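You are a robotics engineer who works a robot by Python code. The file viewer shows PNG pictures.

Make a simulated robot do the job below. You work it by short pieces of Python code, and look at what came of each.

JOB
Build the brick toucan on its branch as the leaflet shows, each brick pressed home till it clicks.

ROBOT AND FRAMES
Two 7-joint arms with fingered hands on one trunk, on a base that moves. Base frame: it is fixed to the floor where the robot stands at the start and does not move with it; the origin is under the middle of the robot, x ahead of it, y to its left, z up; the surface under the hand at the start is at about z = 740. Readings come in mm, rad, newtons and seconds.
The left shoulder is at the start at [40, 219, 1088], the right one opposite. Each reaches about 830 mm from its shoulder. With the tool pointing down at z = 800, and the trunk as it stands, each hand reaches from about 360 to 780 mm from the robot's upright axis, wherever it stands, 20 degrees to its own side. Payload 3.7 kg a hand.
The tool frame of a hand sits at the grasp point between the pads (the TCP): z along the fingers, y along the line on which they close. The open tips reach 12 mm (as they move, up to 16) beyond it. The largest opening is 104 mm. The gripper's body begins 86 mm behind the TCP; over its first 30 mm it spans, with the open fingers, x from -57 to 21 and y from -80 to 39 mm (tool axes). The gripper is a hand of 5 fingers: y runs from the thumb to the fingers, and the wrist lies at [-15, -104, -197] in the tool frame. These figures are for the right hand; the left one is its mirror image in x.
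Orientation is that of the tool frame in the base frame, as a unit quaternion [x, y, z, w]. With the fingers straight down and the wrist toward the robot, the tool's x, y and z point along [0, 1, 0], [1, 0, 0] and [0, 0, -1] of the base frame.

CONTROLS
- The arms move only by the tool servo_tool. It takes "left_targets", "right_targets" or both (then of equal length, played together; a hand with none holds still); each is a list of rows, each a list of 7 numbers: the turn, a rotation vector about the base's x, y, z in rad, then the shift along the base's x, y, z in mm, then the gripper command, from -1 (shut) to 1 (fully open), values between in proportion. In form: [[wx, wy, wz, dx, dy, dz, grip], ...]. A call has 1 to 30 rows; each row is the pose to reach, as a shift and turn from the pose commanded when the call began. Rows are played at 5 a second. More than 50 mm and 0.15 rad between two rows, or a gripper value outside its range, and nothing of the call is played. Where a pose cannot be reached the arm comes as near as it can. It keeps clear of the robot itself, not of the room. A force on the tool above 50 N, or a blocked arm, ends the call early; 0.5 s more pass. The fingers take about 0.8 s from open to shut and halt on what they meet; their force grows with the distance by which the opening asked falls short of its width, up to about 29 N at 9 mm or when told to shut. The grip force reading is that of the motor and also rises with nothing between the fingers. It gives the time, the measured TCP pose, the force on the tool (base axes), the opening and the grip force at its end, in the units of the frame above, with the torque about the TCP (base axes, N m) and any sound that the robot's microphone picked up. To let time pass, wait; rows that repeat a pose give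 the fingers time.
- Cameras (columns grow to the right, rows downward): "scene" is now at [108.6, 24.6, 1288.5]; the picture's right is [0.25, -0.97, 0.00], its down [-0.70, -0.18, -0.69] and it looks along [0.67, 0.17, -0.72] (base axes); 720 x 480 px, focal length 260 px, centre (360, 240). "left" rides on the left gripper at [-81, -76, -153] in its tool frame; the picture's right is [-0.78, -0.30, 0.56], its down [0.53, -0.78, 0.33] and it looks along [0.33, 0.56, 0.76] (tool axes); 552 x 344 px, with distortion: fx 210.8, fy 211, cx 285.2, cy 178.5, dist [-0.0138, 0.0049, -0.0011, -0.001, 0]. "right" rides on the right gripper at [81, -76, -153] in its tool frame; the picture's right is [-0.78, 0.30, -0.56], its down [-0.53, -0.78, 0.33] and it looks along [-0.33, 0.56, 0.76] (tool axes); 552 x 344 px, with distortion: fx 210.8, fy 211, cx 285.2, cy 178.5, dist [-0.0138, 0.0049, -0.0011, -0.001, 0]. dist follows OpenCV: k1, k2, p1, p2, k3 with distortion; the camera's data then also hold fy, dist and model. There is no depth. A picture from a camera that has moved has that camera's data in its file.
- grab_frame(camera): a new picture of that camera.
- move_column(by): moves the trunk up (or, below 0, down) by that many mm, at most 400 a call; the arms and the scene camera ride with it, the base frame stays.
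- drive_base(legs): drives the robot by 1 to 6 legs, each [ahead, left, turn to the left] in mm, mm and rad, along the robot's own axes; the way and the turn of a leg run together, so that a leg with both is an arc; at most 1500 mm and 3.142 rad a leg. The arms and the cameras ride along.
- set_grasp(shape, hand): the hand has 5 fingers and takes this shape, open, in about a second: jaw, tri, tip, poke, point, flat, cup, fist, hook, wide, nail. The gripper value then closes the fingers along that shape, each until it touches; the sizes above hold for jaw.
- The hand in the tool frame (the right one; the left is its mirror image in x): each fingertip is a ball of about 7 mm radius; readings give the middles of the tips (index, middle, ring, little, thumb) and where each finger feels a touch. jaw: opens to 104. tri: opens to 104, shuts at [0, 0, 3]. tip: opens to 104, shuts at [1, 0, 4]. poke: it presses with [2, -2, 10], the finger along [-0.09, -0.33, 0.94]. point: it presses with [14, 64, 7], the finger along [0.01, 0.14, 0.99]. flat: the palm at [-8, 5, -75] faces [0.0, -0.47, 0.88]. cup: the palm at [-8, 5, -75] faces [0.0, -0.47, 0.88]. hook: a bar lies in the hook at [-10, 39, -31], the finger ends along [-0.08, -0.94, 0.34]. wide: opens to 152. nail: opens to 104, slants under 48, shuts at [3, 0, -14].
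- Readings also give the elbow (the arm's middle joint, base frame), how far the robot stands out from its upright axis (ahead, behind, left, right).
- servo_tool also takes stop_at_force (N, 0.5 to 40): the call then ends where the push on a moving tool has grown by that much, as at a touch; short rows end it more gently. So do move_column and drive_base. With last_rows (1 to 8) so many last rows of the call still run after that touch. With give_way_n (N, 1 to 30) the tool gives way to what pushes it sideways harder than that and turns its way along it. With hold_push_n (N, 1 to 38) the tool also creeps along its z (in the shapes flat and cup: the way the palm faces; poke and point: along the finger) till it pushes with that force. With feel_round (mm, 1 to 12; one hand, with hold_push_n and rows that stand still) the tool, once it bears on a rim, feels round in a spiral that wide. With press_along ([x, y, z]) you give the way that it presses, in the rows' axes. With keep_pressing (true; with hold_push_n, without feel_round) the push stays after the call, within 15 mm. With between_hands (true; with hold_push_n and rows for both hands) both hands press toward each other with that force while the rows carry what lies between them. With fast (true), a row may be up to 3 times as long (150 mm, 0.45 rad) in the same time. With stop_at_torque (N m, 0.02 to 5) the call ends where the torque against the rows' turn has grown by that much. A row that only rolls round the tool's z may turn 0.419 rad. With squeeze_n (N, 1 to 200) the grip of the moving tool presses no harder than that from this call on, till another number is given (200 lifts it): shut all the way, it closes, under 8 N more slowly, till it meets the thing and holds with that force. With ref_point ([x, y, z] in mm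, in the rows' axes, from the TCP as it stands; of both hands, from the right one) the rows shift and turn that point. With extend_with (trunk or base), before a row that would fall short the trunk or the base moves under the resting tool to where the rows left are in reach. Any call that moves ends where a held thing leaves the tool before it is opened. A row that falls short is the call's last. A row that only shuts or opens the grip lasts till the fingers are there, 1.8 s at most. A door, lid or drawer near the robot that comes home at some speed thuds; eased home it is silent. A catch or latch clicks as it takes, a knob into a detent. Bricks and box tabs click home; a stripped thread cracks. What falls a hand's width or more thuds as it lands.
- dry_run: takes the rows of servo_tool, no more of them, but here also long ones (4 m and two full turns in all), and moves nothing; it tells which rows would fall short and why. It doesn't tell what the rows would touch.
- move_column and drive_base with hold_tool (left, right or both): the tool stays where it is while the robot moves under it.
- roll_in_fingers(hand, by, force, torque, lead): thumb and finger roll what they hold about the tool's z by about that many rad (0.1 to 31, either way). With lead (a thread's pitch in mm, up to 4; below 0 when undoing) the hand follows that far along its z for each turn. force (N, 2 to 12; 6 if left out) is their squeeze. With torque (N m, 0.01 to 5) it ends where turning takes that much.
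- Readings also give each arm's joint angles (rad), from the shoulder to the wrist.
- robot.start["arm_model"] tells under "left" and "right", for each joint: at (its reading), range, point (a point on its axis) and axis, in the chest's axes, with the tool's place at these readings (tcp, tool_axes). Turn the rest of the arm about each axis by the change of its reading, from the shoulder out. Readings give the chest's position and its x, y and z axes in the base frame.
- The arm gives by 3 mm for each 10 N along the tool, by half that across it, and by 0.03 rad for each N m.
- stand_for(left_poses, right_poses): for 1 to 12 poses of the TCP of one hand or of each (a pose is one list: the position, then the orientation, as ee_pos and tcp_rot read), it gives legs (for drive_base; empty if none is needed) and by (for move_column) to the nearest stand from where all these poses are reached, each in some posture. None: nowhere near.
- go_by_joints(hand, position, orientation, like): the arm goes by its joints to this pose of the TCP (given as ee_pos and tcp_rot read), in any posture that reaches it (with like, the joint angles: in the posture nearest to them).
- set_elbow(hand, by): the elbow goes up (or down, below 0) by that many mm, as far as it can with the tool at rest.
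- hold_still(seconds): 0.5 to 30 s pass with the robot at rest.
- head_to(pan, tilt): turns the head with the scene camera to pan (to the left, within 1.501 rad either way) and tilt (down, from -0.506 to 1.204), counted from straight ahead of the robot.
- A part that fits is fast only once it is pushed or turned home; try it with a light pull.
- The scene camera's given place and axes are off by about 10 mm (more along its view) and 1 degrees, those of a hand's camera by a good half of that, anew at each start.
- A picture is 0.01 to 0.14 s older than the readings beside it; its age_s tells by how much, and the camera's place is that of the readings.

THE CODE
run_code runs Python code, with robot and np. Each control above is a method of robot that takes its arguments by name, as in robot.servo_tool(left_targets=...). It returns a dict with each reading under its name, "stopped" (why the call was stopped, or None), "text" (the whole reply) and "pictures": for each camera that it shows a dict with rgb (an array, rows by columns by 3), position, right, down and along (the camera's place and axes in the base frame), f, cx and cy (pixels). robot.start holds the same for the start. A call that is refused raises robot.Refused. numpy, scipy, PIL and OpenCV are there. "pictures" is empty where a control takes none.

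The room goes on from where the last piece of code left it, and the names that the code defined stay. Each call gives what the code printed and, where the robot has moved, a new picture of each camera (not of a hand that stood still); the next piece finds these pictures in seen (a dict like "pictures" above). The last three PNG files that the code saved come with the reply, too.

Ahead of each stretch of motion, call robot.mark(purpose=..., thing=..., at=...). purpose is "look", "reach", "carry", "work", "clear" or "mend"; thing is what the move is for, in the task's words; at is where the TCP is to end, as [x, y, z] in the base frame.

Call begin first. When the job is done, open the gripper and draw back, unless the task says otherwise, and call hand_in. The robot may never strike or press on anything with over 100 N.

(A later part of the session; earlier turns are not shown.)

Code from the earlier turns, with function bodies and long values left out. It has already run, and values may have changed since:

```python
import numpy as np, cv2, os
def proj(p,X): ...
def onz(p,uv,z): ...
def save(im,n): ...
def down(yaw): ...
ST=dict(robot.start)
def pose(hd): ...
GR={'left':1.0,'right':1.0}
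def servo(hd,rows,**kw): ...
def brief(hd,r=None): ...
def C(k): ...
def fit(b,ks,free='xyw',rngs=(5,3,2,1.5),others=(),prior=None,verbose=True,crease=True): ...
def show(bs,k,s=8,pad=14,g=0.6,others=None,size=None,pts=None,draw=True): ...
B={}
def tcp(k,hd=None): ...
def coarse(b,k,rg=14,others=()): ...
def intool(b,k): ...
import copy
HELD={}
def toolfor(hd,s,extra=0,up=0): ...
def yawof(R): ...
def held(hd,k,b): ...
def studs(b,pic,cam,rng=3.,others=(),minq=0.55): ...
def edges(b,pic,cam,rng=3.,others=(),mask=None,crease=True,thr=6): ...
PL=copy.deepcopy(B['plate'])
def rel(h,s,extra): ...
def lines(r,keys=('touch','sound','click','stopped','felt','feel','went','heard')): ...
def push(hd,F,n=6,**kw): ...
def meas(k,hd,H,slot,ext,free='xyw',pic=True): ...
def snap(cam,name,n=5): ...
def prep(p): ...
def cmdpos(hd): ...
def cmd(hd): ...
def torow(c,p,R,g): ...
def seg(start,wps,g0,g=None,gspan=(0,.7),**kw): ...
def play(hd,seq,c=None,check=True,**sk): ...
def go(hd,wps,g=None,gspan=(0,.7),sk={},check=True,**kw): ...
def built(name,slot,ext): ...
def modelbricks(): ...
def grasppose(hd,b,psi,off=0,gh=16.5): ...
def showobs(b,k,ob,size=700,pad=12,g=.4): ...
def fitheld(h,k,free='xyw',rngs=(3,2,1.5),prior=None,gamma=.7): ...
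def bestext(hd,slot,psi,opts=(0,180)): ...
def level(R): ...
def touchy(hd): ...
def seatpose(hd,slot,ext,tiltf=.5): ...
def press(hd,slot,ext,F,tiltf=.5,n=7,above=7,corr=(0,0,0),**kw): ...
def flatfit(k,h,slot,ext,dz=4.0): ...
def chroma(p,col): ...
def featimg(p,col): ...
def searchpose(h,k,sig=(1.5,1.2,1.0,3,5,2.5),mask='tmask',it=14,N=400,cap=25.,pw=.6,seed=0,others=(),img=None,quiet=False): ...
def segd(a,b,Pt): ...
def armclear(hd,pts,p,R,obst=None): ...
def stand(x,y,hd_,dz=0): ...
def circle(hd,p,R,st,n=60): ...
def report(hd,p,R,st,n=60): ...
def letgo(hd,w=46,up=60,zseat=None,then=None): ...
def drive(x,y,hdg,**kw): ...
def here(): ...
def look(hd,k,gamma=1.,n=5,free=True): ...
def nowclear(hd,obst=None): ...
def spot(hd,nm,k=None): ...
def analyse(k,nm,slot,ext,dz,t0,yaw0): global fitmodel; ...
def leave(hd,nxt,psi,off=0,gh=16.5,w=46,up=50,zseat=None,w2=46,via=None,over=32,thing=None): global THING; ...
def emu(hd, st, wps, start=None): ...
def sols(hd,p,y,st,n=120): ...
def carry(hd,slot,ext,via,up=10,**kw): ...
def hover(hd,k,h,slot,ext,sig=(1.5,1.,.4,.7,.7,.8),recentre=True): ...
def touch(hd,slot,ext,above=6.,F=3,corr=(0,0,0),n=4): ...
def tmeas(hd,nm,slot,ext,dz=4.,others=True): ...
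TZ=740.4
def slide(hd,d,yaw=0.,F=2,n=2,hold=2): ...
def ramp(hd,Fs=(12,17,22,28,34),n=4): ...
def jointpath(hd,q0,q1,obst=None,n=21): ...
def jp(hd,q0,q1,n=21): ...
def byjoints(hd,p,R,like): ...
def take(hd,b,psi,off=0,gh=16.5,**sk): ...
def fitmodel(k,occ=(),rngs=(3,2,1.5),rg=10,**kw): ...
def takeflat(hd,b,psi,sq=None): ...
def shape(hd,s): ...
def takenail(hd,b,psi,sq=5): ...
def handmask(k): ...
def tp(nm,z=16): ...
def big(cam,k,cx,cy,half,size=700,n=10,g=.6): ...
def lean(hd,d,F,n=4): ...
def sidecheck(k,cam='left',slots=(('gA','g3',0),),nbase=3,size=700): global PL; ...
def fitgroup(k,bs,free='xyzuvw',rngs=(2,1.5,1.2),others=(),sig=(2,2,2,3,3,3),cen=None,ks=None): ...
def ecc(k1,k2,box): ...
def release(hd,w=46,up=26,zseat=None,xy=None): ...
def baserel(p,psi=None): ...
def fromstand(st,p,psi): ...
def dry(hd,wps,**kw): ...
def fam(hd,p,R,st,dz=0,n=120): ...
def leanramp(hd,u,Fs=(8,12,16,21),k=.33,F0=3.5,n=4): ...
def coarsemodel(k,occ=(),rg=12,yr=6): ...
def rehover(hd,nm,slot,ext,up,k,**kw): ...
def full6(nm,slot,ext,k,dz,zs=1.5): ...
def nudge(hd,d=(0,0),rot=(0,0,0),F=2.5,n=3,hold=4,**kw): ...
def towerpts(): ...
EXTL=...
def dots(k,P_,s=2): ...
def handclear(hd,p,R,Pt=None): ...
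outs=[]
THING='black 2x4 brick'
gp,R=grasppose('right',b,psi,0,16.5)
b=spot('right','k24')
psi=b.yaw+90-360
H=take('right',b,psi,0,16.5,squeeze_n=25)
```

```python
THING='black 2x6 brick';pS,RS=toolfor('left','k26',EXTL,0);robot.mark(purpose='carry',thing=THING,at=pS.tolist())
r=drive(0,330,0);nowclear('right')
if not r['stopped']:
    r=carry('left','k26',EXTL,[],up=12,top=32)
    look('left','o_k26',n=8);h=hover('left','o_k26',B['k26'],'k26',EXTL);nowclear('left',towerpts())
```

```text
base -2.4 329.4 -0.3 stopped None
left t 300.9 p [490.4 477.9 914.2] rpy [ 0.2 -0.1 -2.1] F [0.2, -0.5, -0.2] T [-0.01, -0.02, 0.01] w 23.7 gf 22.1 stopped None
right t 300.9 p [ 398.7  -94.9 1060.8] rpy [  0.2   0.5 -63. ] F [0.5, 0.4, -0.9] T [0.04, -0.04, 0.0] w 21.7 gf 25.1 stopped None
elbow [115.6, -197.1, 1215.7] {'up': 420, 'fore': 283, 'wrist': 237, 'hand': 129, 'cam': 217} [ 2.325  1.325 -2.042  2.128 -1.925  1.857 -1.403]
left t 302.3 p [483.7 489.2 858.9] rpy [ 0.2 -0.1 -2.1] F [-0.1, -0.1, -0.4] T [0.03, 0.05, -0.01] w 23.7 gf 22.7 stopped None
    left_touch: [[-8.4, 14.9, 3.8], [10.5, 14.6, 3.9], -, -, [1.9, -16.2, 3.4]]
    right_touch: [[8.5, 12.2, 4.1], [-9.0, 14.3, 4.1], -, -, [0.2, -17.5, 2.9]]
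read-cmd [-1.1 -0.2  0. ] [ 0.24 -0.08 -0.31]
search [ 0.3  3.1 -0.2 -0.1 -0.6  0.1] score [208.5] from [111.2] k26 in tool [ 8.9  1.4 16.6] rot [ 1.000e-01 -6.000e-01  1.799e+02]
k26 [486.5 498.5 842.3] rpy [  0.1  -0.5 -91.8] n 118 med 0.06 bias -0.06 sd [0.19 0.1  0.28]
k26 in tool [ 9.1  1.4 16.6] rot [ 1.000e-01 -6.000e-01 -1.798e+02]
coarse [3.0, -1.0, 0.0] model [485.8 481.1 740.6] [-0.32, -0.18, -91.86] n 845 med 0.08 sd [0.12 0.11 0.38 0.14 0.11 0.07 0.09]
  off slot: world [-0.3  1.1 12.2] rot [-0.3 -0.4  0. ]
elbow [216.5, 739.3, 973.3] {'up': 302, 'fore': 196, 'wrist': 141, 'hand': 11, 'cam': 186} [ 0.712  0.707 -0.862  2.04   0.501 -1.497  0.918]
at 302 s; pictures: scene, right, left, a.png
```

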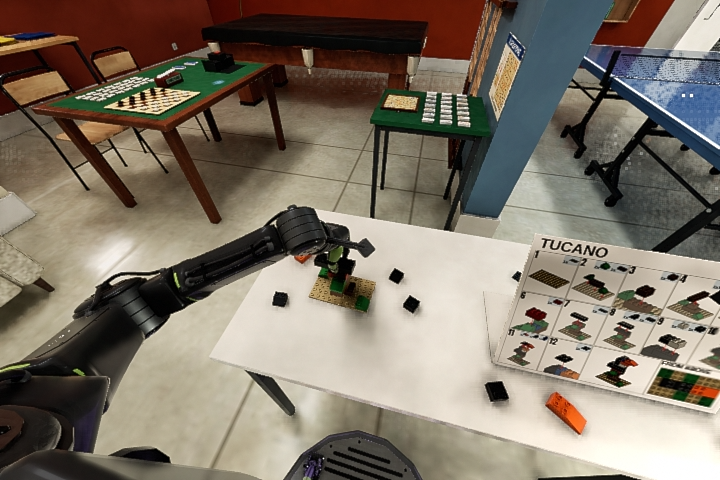

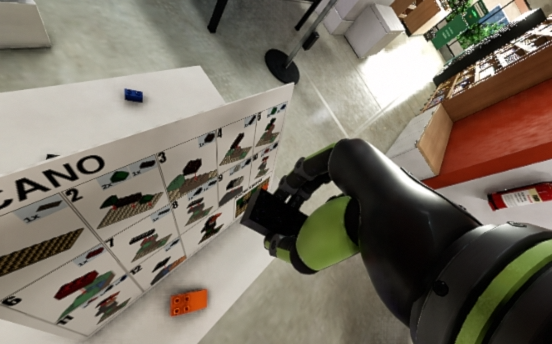

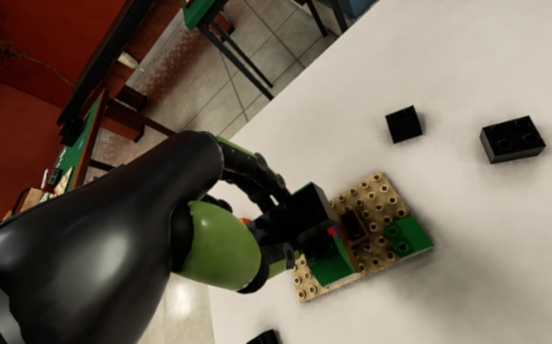

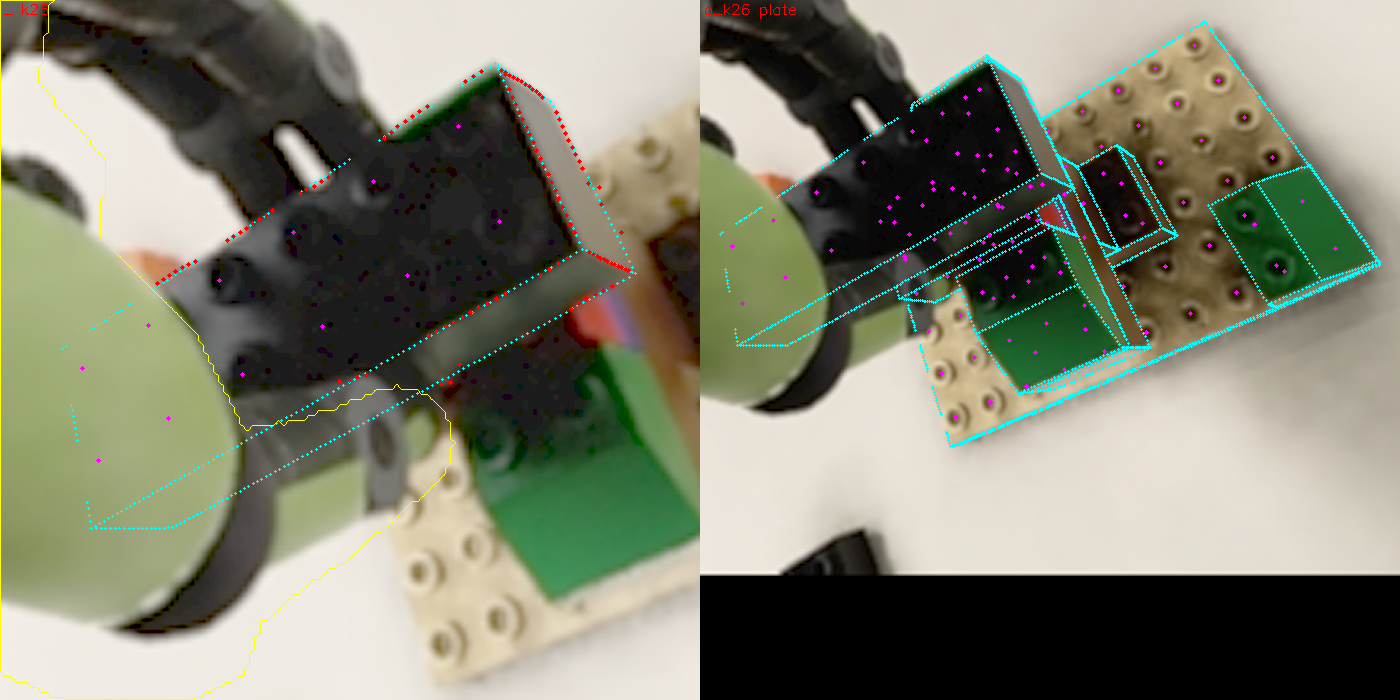

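```python
k='o_k26';outs=[]
for y0 in(-1.7,-0.3):
    g=copy.deepcopy(h);Rt,tt=intool(h,k);tp_,TR=tcp(k);g.t=tp_+TR@[tt[0],y0,tt[2]]
    i2=fitheld(g,k,'xyw',(1.2,1.0),prior=dict(x=1,y=.6,w=1),gamma=.8);rel(g,'k26',EXTL);outs.append(i2)
save(np.hstack(outs),'a.png');save(show([g],k,size=900,pad=6,g=.45,draw=False),'b.png')
```

```text
k26 [485.1 498.5 842.3] rpy [  0.1  -0.5 -91.8] n 38 med 0.08 bias -0.06 sd [1.1  0.12 0.64]
k26 in tool [ 9.1 -0.  16.6] rot [ 1.000e-01 -6.000e-01 -1.799e+02]
  off slot: world [-1.7  1.2 12.2] rot [-0.3 -0.4  0.1]
k26 [486.4 498.5 842.3] rpy [  0.1  -0.5 -91.7] n 111 med 0.06 bias -0.04 sd [0.2  0.1  0.28]
k26 in tool [ 9.1  1.3 16.6] rot [ 1.000e-01 -6.000e-01 -1.798e+02]
  off slot: world [-0.4  1.2 12.2] rot [-0.3 -0.4  0.2]
at 302 s; pictures: a.png, b.png
```

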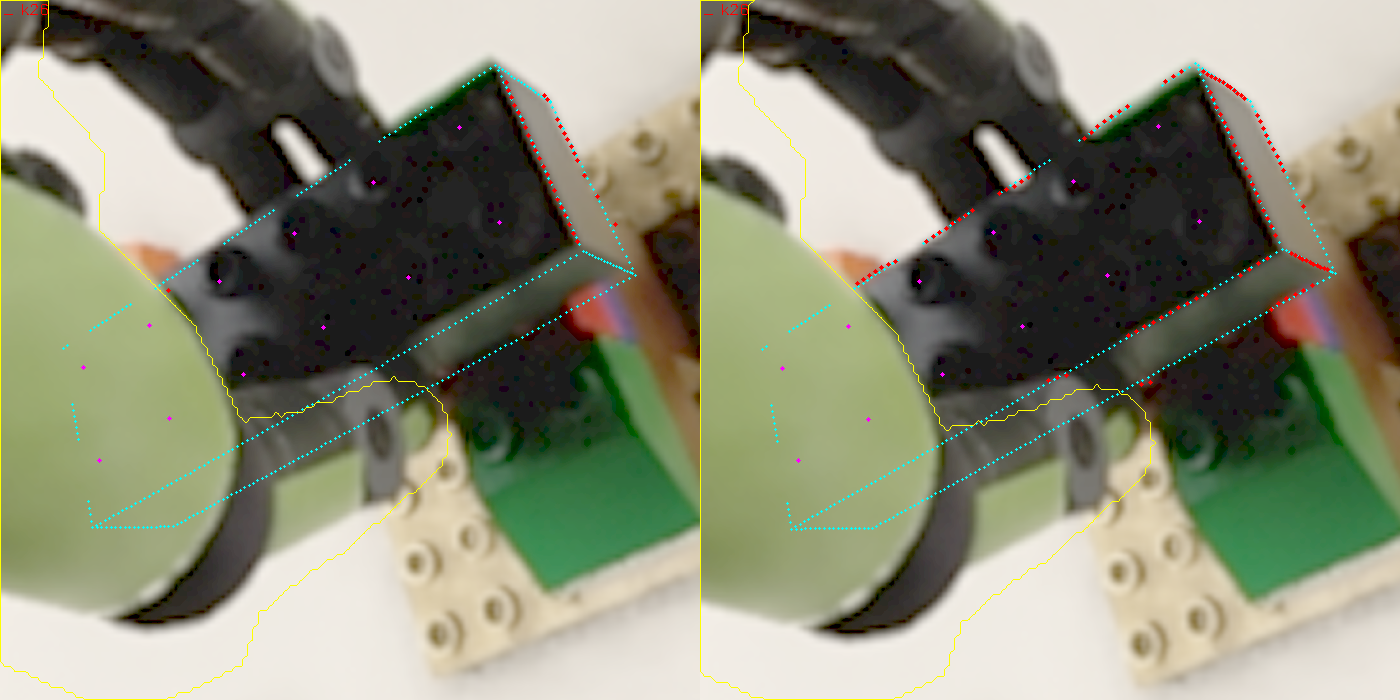

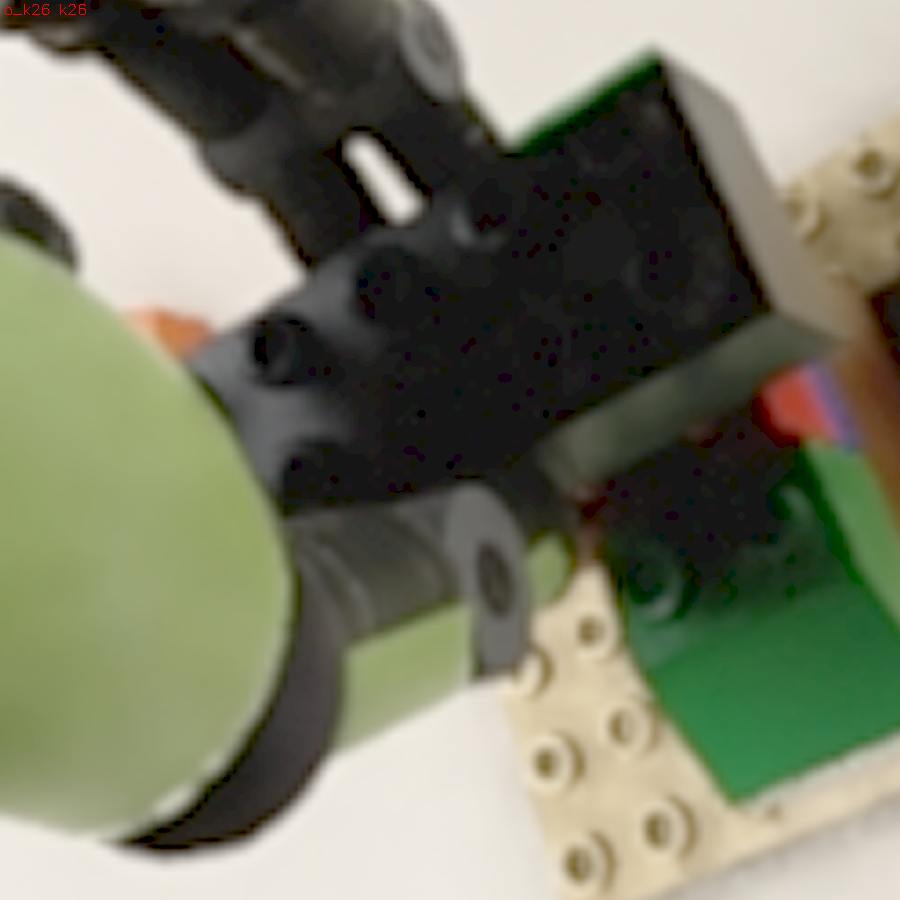

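```python
print(ST['left_fingertips'])
Rt,tt=HELD['left'];HELD['left']=(Rt,np.array([9.0,0.6,16.6]))
r=touch('left','k26',EXTL,above=6.5,F=2.5,n=5)
off,ya=tmeas('left','k26','k26',EXTL,dz=4);print(off,ya);print(ST['left_fingertips'])
```

```text
[[-7.9, 19.4, 4.0], [10.5, 19.3, 4.4], [24.9, -4.0, -65.9], [36.7, -5.4, -70.8], [0.7, -21.2, 3.3]]
seat [485.9 488.3 846.7] [ 0.    0.   -1.91]
left t 303.3 p [485.8 487.5 852.8] rpy [ 0.2 -0.2 -2.1] F [0.9, 0.1, -0.4] T [0.0, -0.01, 0.0] w 23.4 gf 22.0 stopped None
    left_touch: [[-7.2, 14.7, 4.3], [9.9, 14.8, 4.2], -, -, [0.7, -15.5, 3.1]]
    right_touch: [[8.5, 12.1, 3.8], [-9.2, 14.0, 4.1], -, -, [-0.2, -18.6, 3.1]]
left t 304.5 p [487.5 488.8 850.4] rpy [ 0.1 -0.2 -2.1] F [-0.1, 1.2, 3.3] T [-0.01, 0.02, 0.01] w 23.3 gf 21.9 stopped None
    left_touch: [[-8.6, 14.9, 4.4], [10.1, 15.3, 4.4], -, -, [1.1, -16.8, 3.3]]
    right_touch: [[8.1, 13.2, 4.5], [-8.6, 14.0, 3.7], -, -, [0.7, -17.3, 2.9]]
above seat 3.7
coarse [0.0, 1.0, 0.0] model [484.9 481.1 741.2] [-0.03, 0.0, -92.05] n 795 med 0.07 sd [0.1  0.09 0.3  0.13 0.1  0.06 0.09]
t18_k26 off [1.32 0.56] [1.21 0.57] yaw 0.4 0.2 tcp over seat 19.6 k26 in tool [ 8.8 -1.2 15.6] rot [-3.000e-01 -1.000e-01 -1.797e+02]
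[1.26476204 0.56154779] 0.32235143566447544
[[-7.9, 19.4, 4.0], [10.5, 19.3, 4.4], [24.9, -4.0, -65.9], [36.7, -5.4, -70.8], [0.7, -21.2, 3.3]]
at 305 s; pictures: scene, left, a.png
```

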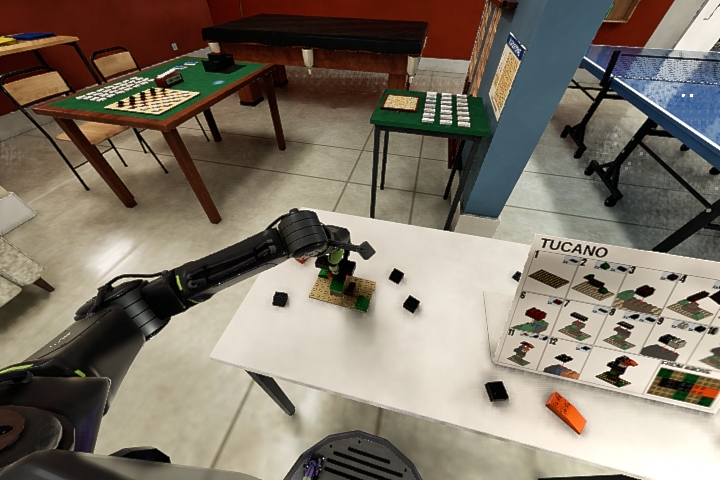

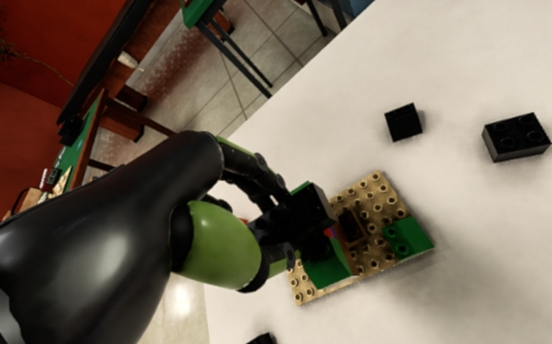

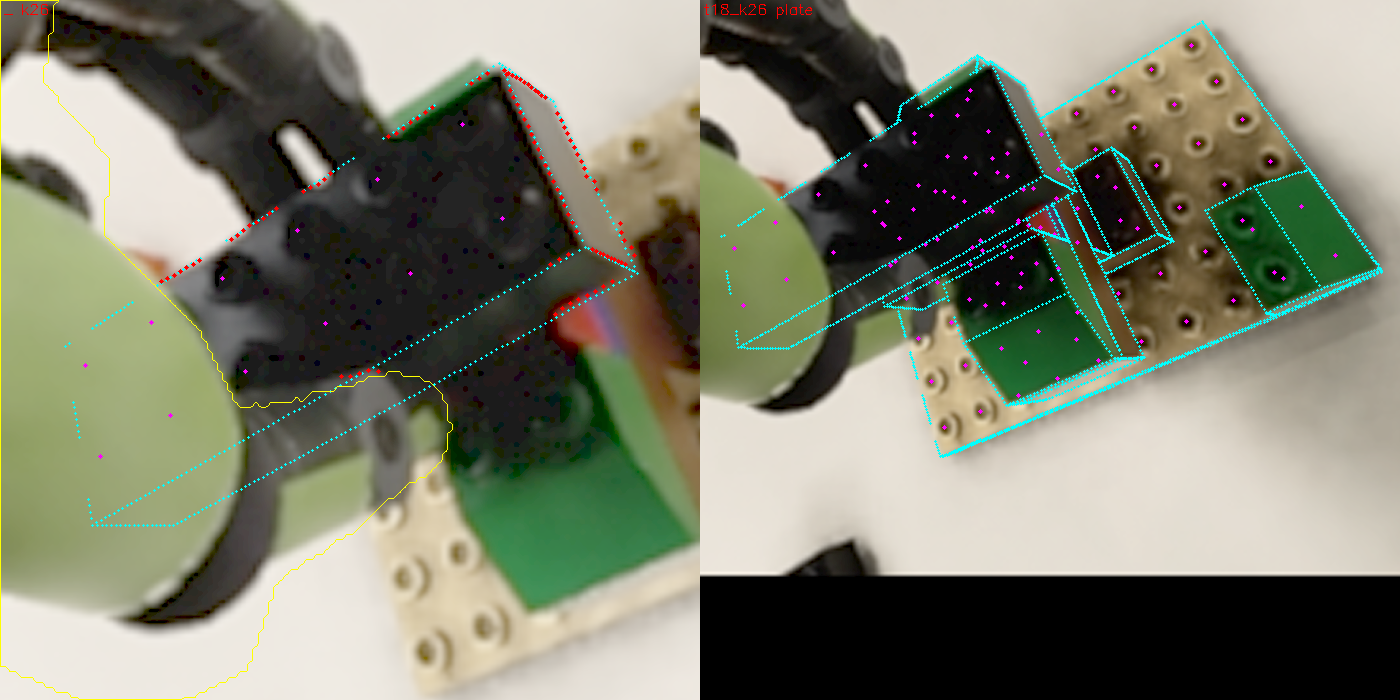

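```python
r=slide('left',[-1.5,-0.6],-0.2,F=3,n=2,hold=2)
off,ya=tmeas('left','k26','k26',EXTL,dz=4);print(off,ya)
```

```text
left t 305.5 p [484.7 488.1 849.7] rpy [ 0.2 -0.2 -2.1] F [0.8, -0.2, 2.8] T [0.01, 0.03, 0.0] w 23.3 gf 22.0 stopped None
coarse [-1.0, 1.0, 0.0] model [483.6 481.9 739.9] [-0.2, 0.11, -92.1] n 812 med 0.08 sd [0.11 0.1  0.3  0.13 0.1  0.07 0.09]
t19_k26 off [0.36 0.14] [0.27 0.18] yaw 0.3 0.2 tcp over seat 20.2 k26 in tool [ 9.7 -0.3 16.2] rot [-4.000e-01 -1.000e-01 -1.798e+02]
[0.3162208  0.16136116] 0.22422580719646545
at 306 s; pictures: scene, a.png
```

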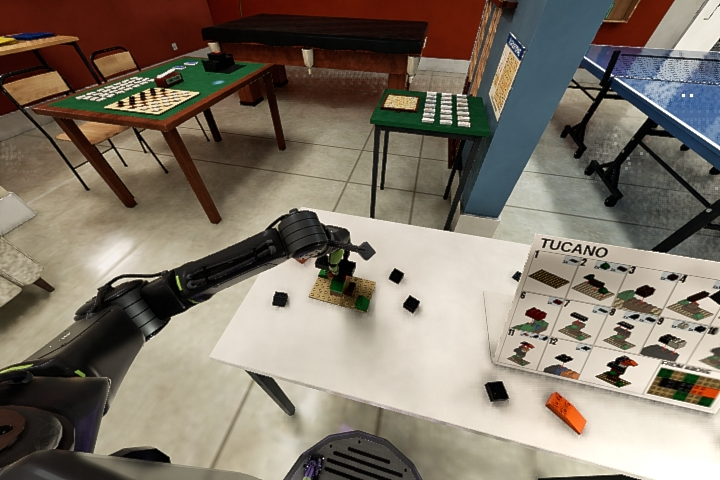

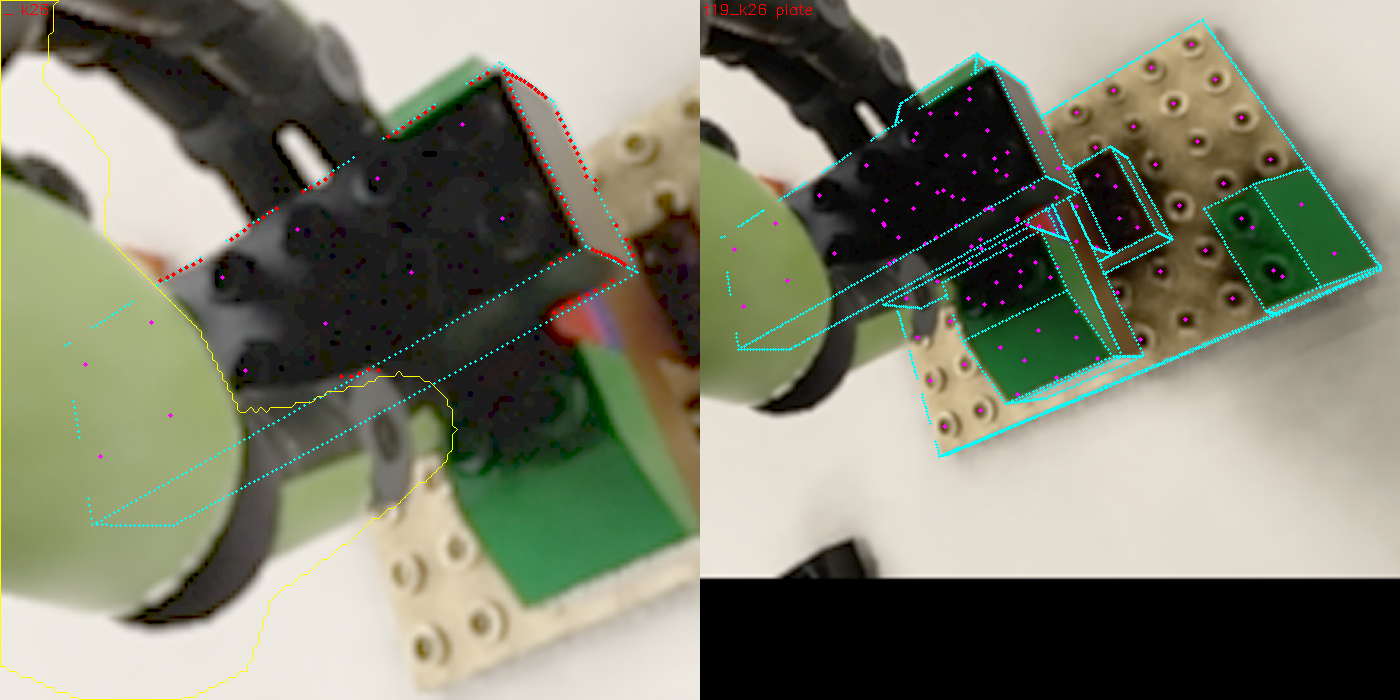

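```python
z0=pose('left')[0][2]
r=push('left',14,4,squeeze_n=200)
if 'heard' not in r and not r['stopped']:
    r=push('left',20,4);print('sunk',z0-pose('left')[0][2])
    if 'heard' not in r and not r['stopped'] and z0-pose('left')[0][2]>2.2: r=ramp('left',(26,32),4)
```

```text
left t 306.5 p [486.2 488.3 849.2] rpy [-0.1 -0.6 -1.9] F [0.6, 0.7, 13.2] T [-0.05, 0.01, 0.01] w 22.1 gf 28.7 stopped None
    left_touch: [[-10.9, 15.0, 3.8], [9.4, 15.8, 2.9], -, -, [1.2, -17.3, 3.6]]
    right_touch: [[7.5, 13.0, 3.2], [-8.4, 13.4, 4.4], -, -, [-0.4, -17.5, 3.1]]
left t 307.6 p [485.7 487.9 848.6] rpy [ 0.  -0.8 -2.1] F [-2.7, 2.2, 20.5] T [0.0, 0.09, 0.01] w 22.8 gf 29.2 stopped None
    left_touch: [[-8.2, 15.1, 4.1], [8.7, 14.6, 2.7], -, -, [1.2, -17.2, 2.7]]
    right_touch: [[8.0, 13.6, 4.2], [-8.5, 13.2, 4.5], -, -, [0.8, -18.2, 2.9]]
sunk 1.1000000000000227
at 308 s; pictures: scene
```

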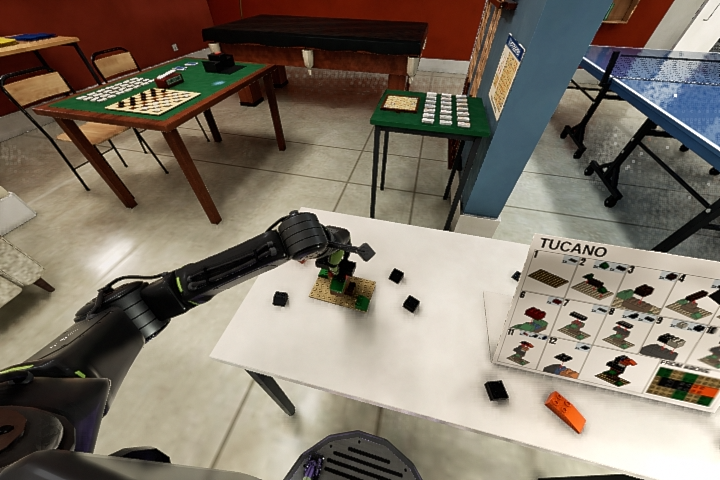

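```python
off,ya=tmeas('left','k26','k26',EXTL,dz=4);print(off,ya,ST['left_mean force'],cmd('left')[0])
save(np.hstack([big('scene','sS5',340,280,40),big('right','sR5',60,60,60)]),'b.png')
```

```text
coarse [1.0, -1.0, 0.0] model [484.2 480.5 741.9] [-0.14, 0.21, -92.1] n 829 med 0.08 sd [0.11 0.1  0.29 0.11 0.11 0.07 0.09]
t20_k26 off [0.56 0.03] [ 0.43 -0.  ] yaw -0.8 -1.1 tcp over seat 17.1 k26 in tool [ 8.2 -0.7 13.1] rot [ -1.    0.2 178.9]
[0.49797931 0.01392974] -0.9398147197182378 [-0.41, 1.47, 17.54] [485.0432376  487.46107266 836.93333333]
at 308 s; pictures: scene, a.png, b.png
```

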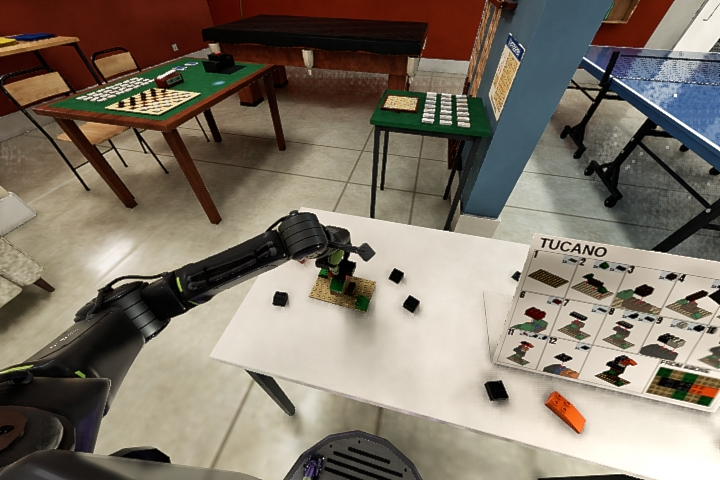

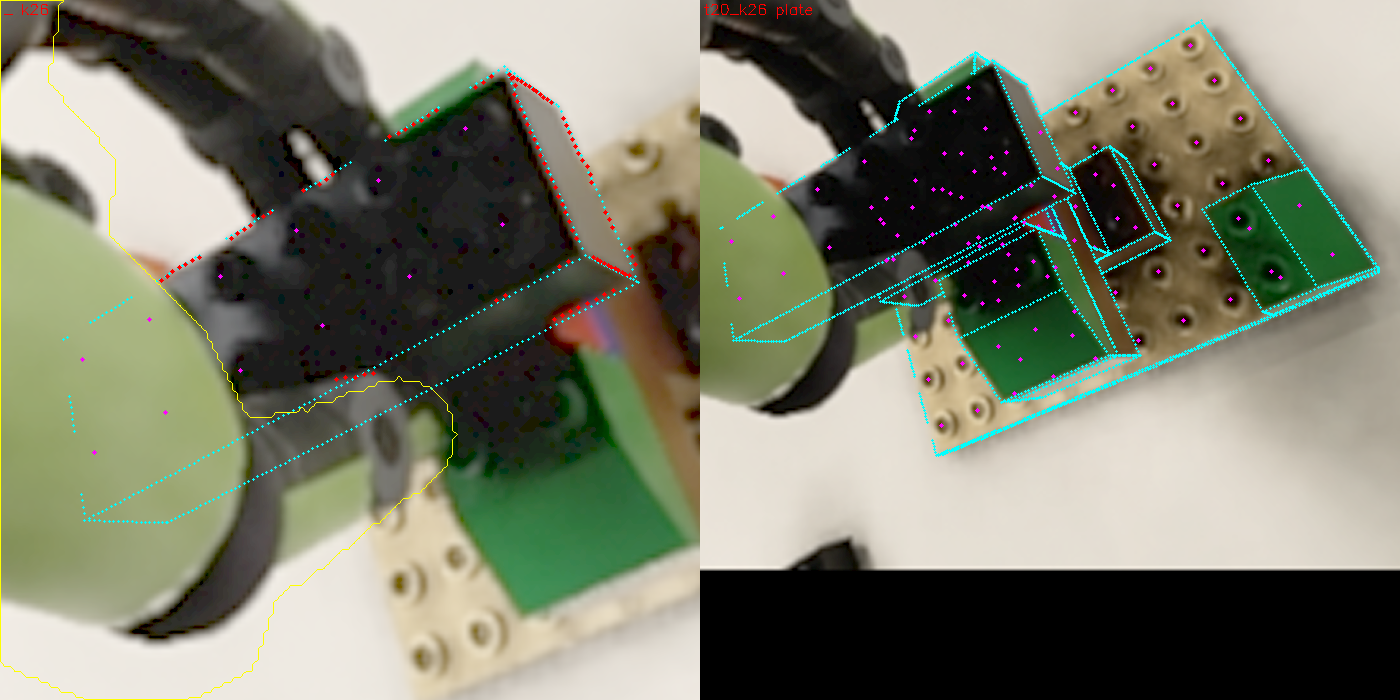

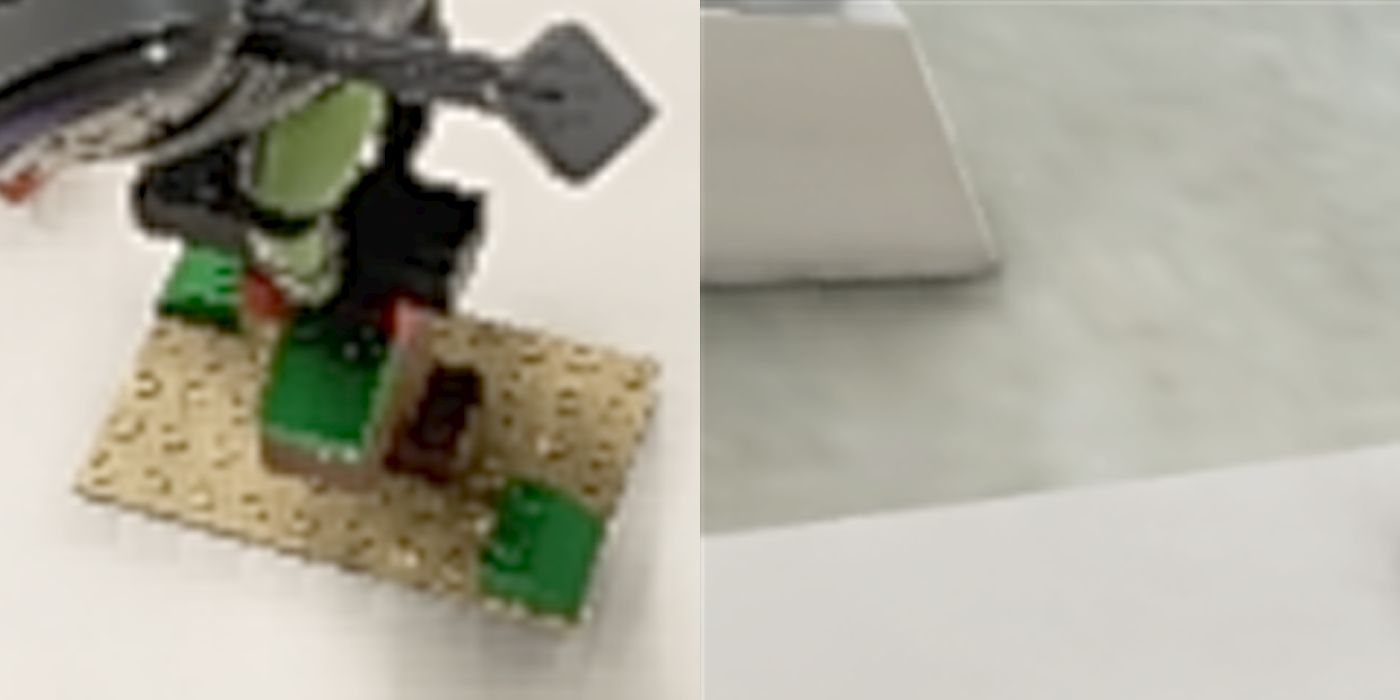

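```python
def unload(hd,above=-1.5):
    c=cmd(hd);z=pose(hd)[0][2]+above
    return play(hd,[(np.r_[c[0][:2],(c[0][2]+z)/2],c[1],GR[hd]),(np.r_[c[0][:2],z],c[1],GR[hd])],c,False)
c=cmd('left');rows=[[0,0,0,0,0,6.,-1.],[0,0,0,0,0,12.,-1.]];r=servo('left',rows);brief('left')
r=slide('left',[-0.9,-0.5],0.8,F=3,n=2,hold=3)
off,ya=tmeas('left','k26','k26',EXTL,dz=4);print(off,ya,ST['left_mean force'],cmd('left')[0])
```

```text
left t 308.5 p [485.1 486.6 849.8] rpy [ 0.1  0.1 -1.9] F [0.3, 0.4, 0.2] T [-0.01, -0.02, 0.03] w 22.7 gf 28.8 stopped None
left t 309.6 p [484.6 488.  849.6] rpy [ 0.2 -0.1 -1.1] F [0.1, 0.1, 1.6] T [-0.03, -0.06, 0.0] w 22.7 gf 28.9 stopped None
coarse [-1.0, 0.0, 0.0] model [482.9 480.1 739.8] [-0.23, 0.05, -92.19] n 809 med 0.07 sd [0.11 0.1  0.31 0.13 0.1  0.07 0.09]
t21_k26 off [-1.07 -0.02] [-1.17  0.02] yaw -0.0 -0.2 tcp over seat 20.2 k26 in tool [ 7.9 -2.1 16.3] rot [ -0.3  -0.2 178.7]
[-1.11910172e+00 -1.86060199e-04] -0.12509356434324886 [0.55, 0.15, 2.63] [484.05127786 486.72059726 846.93333333]
at 310 s; pictures: scene, a.png
```

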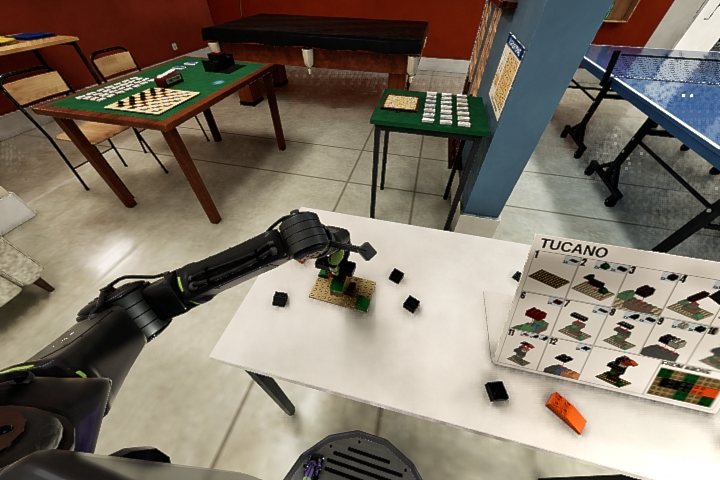

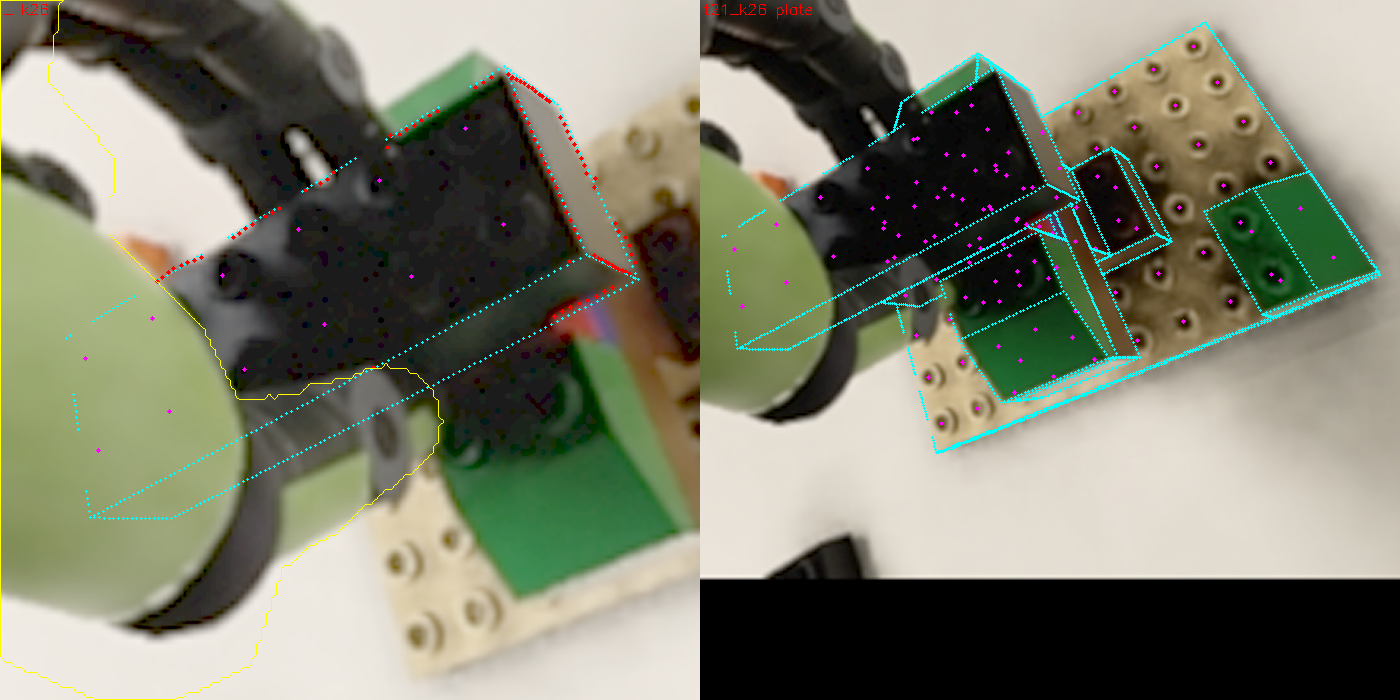

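```python
r=slide('left',[0.9,-0.9],0.1,F=3,n=2,hold=3)
off,ya=tmeas('left','k26','k26',EXTL,dz=4);print(off,ya,ST['left_mean force'],cmd('left')[0])
```

```text
left t 310.8 p [484.3 487.8 848.7] rpy [ 0.2  0.1 -1.1] F [0.0, 1.1, 2.4] T [0.01, -0.03, -0.03] w 22.7 gf 29.1 stopped None
coarse [3.0, -1.0, 0.0] model [484.9 479.1 740.2] [-0.13, 0.14, -92.18] n 840 med 0.07 sd [0.1  0.1  0.3  0.13 0.1  0.06 0.08]
t22_k26 off [-1.09 -0.09] [-1.03 -0.15] yaw -0.0 -0.5 tcp over seat 18.9 k26 in tool [ 6.8  0.2 14.9] rot [-0.000e+00 -1.000e-01  1.785e+02]
[-1.06039117 -0.12279578] -0.25126237037165466 [0.04, 0.97, 2.94] [485.05235533 486.04471261 847.93333333]
at 311 s; pictures: scene, a.png
```

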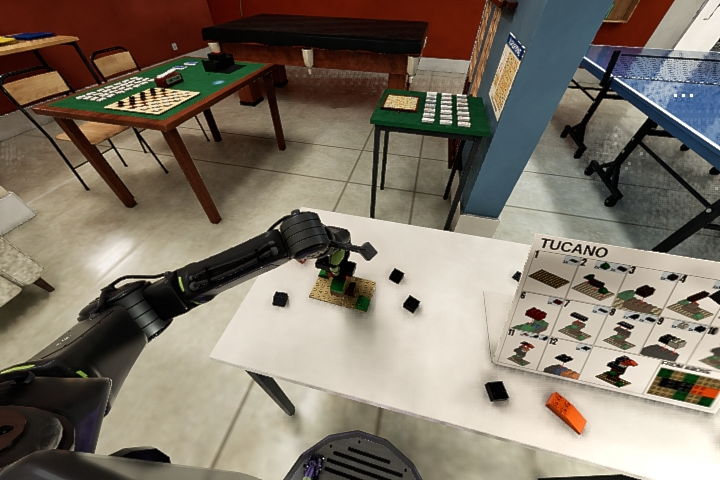

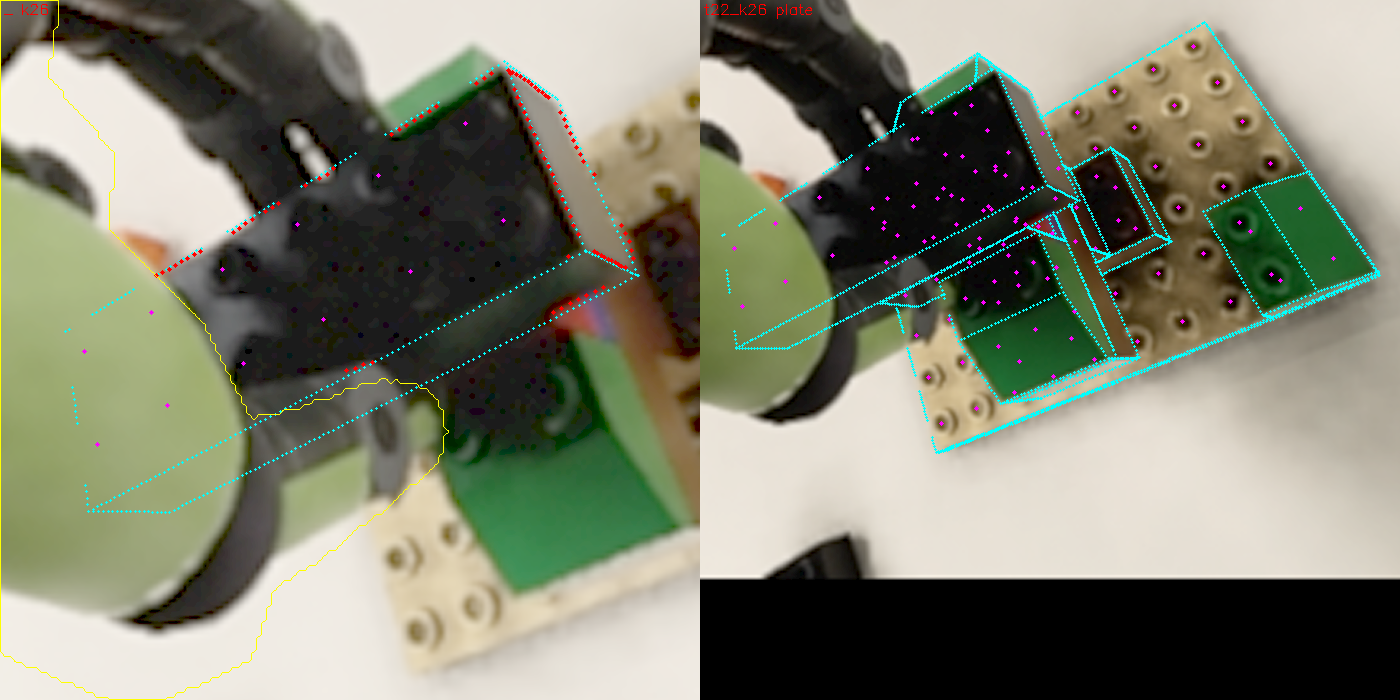

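```python
z0=pose('left')[0][2]
r=push('left',14,4)
if 'heard' not in r and not r['stopped']:
    r=push('left',21,4);print('sunk',z0-pose('left')[0][2])
    if 'heard' not in r and not r['stopped'] and z0-pose('left')[0][2]>2.0: r=ramp('left',(27,33),4)
```

```text
left t 311.8 p [485.5 486.6 847.2] rpy [ 0.1 -0.4 -1. ] F [-1.2, 0.4, 12.9] T [0.03, 0.01, 0.04] w 22.8 gf 29.4 stopped None
    left_touch: [[-8.1, 15.2, 3.3], [9.2, 15.0, 3.4], -, -, [0.8, -17.1, 3.3]]
    right_touch: [[8.7, 13.2, 3.9], [-9.0, 13.5, 4.3], -, -, [0.1, -17.9, 2.2]]
left t 312.8 p [485.3 487.5 843.7] rpy [ 0.2 -0.8 -1.1] F [-1.4, 2.6, 19.0] T [-0.01, 0.03, 0.02] w 22.7 gf 29.0 stopped None
    left_touch: [[-7.6, 14.2, 2.7], [9.0, 15.0, 3.1], -, -, [2.0, -17.2, 2.5]]
    right_touch: [[8.0, 13.1, 3.8], [-9.1, 13.0, 4.4], -, -, [-0.1, -18.2, 3.3]]
    heard: click
sunk 5.0
at 313 s; pictures: scene, left
```

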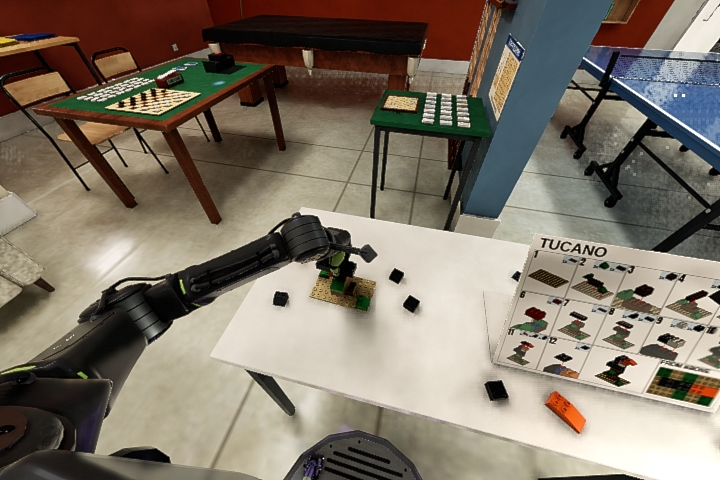

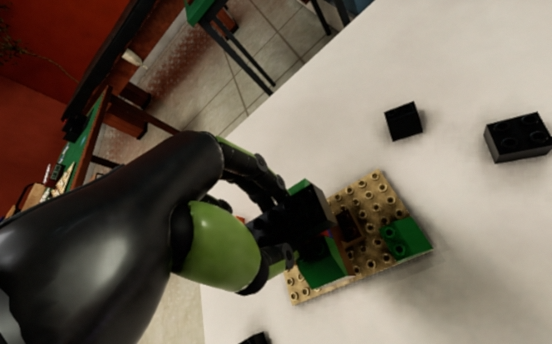

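```python
built('k26','k26',EXTL);PL.set(484.5,480,TZ,-92.1)
b=B['ksB'];psi=b.yaw+360-90;gp,R=grasppose('left',b,psi,-3,15.5);print(gp,psi,handclear('left',gp,R,towerpts()))
print(dry('left',[(np.array([484,490,905.]),down(0)),(np.array([440,590,880.]),down(55)),(gp+[0,0,60],R),(gp,R)])['text'].split('\n')[0])
Q,W=circle('left',gp,R,here(),60);o=np.argsort(W[:,3,2])
for i in o[np.unique(np.linspace(0,len(o)-1,5).astype(int))]: print(Q[i].round(2),W[i,3].round(0),{k:round(v) for k,v in armclear('left',W[i],gp,R,towerpts()).items()})
```

```text
[413.48331755 630.92335674 755.9       ] 96.00597764889335 40
every row is in reach
[ 0.23 -0.04 -0.01  1.76 -0.74 -1.97  1.4 ] [134. 530. 853.] {'up': 246, 'fore': 74, 'wrist': 39, 'hand': 45, 'cam': 43}
[ 0.23 -0.04 -0.01  1.76 -0.74 -1.97  1.4 ] [134. 530. 853.] {'up': 246, 'fore': 74, 'wrist': 39, 'hand': 45, 'cam': 43}
[ 0.9   0.78 -1.34  1.75  0.74 -1.97  2.6 ] [ 232.  752. 1012.] {'up': 294, 'fore': 74, 'wrist': 39, 'hand': 45, 'cam': 43}
[ 1.21  0.79 -1.77  1.76  0.98 -1.78  2.77] [ 264.  752. 1070.] {'up': 305, 'fore': 74, 'wrist': 39, 'hand': 45, 'cam': 43}
[ 1.57  0.65 -2.28  1.76  1.23 -1.5   2.91] [ 304.  722. 1144.] {'up': 320, 'fore': 74, 'wrist': 39, 'hand': 45, 'cam': 43}
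at 313 s; pictures: scene
```

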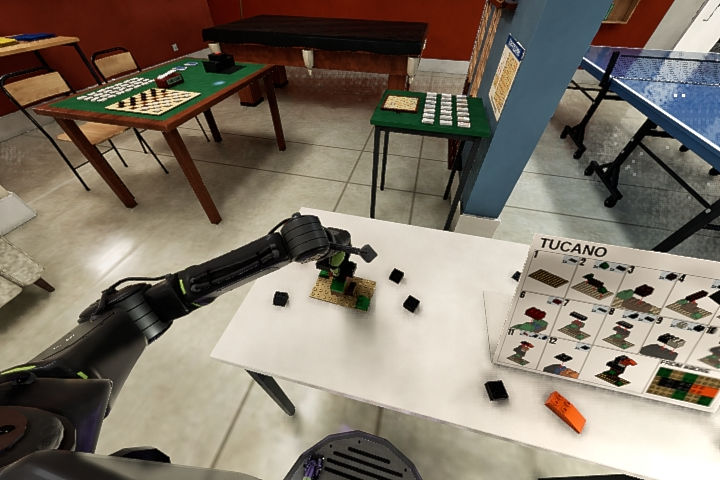

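```python
r=leave('left','ksB',psi,-3,15.5,w=46,up=55,zseat=846,thing='black slope',via=[(np.array([440,595,885.]),down(55))])
b=spot('left','ksB');print(b.t,b.yaw);nowclear('left',towerpts())
```

```text
left t 314.7 p [485.  487.8 846.6] rpy [ 0.2  0.1 -1.2] F [0.1, 0.3, 0.2] T [0.0, 0.02, 0.01] w 47.2 gf 0.2 stopped None
    right_touch: [[7.6, 12.6, 3.8], [-9.2, 13.5, 4.7], -, -, [0.2, -18.1, 3.3]]
left t 319.2 p [412.7 631.2 788.1] rpy [ 0.1  0.1 96.1] F [0.0, 0.0, 0.5] T [-0.03, 0.01, 0.0] w 47.2 gf 0.0 stopped None
    right_touch: [[7.8, 13.3, 4.0], [-9.6, 13.2, 4.0], -, -, [-0.4, -18.6, 2.9]]
read-cmd [-0.8  0.7 -0. ] [-0.12  0.11  0.07]
ksB [413.5 628.  740.4] rpy [   0.     0.  -174.5] n 128 med 0.06 bias -0.38 sd [0.08 0.14 0.53]
    was [410.7 628.9 740.4] -174.0
[413.46351741 627.99416728 740.4       ] -174.4815655225325
elbow [248.1, 764.9, 1053.1] {'up': 309, 'fore': 104, 'wrist': 65, 'hand': 51, 'cam': 75} [ 1.1    0.822 -1.527  1.831  0.911 -1.955  2.697]
at 319 s; pictures: scene, left, a.png
```

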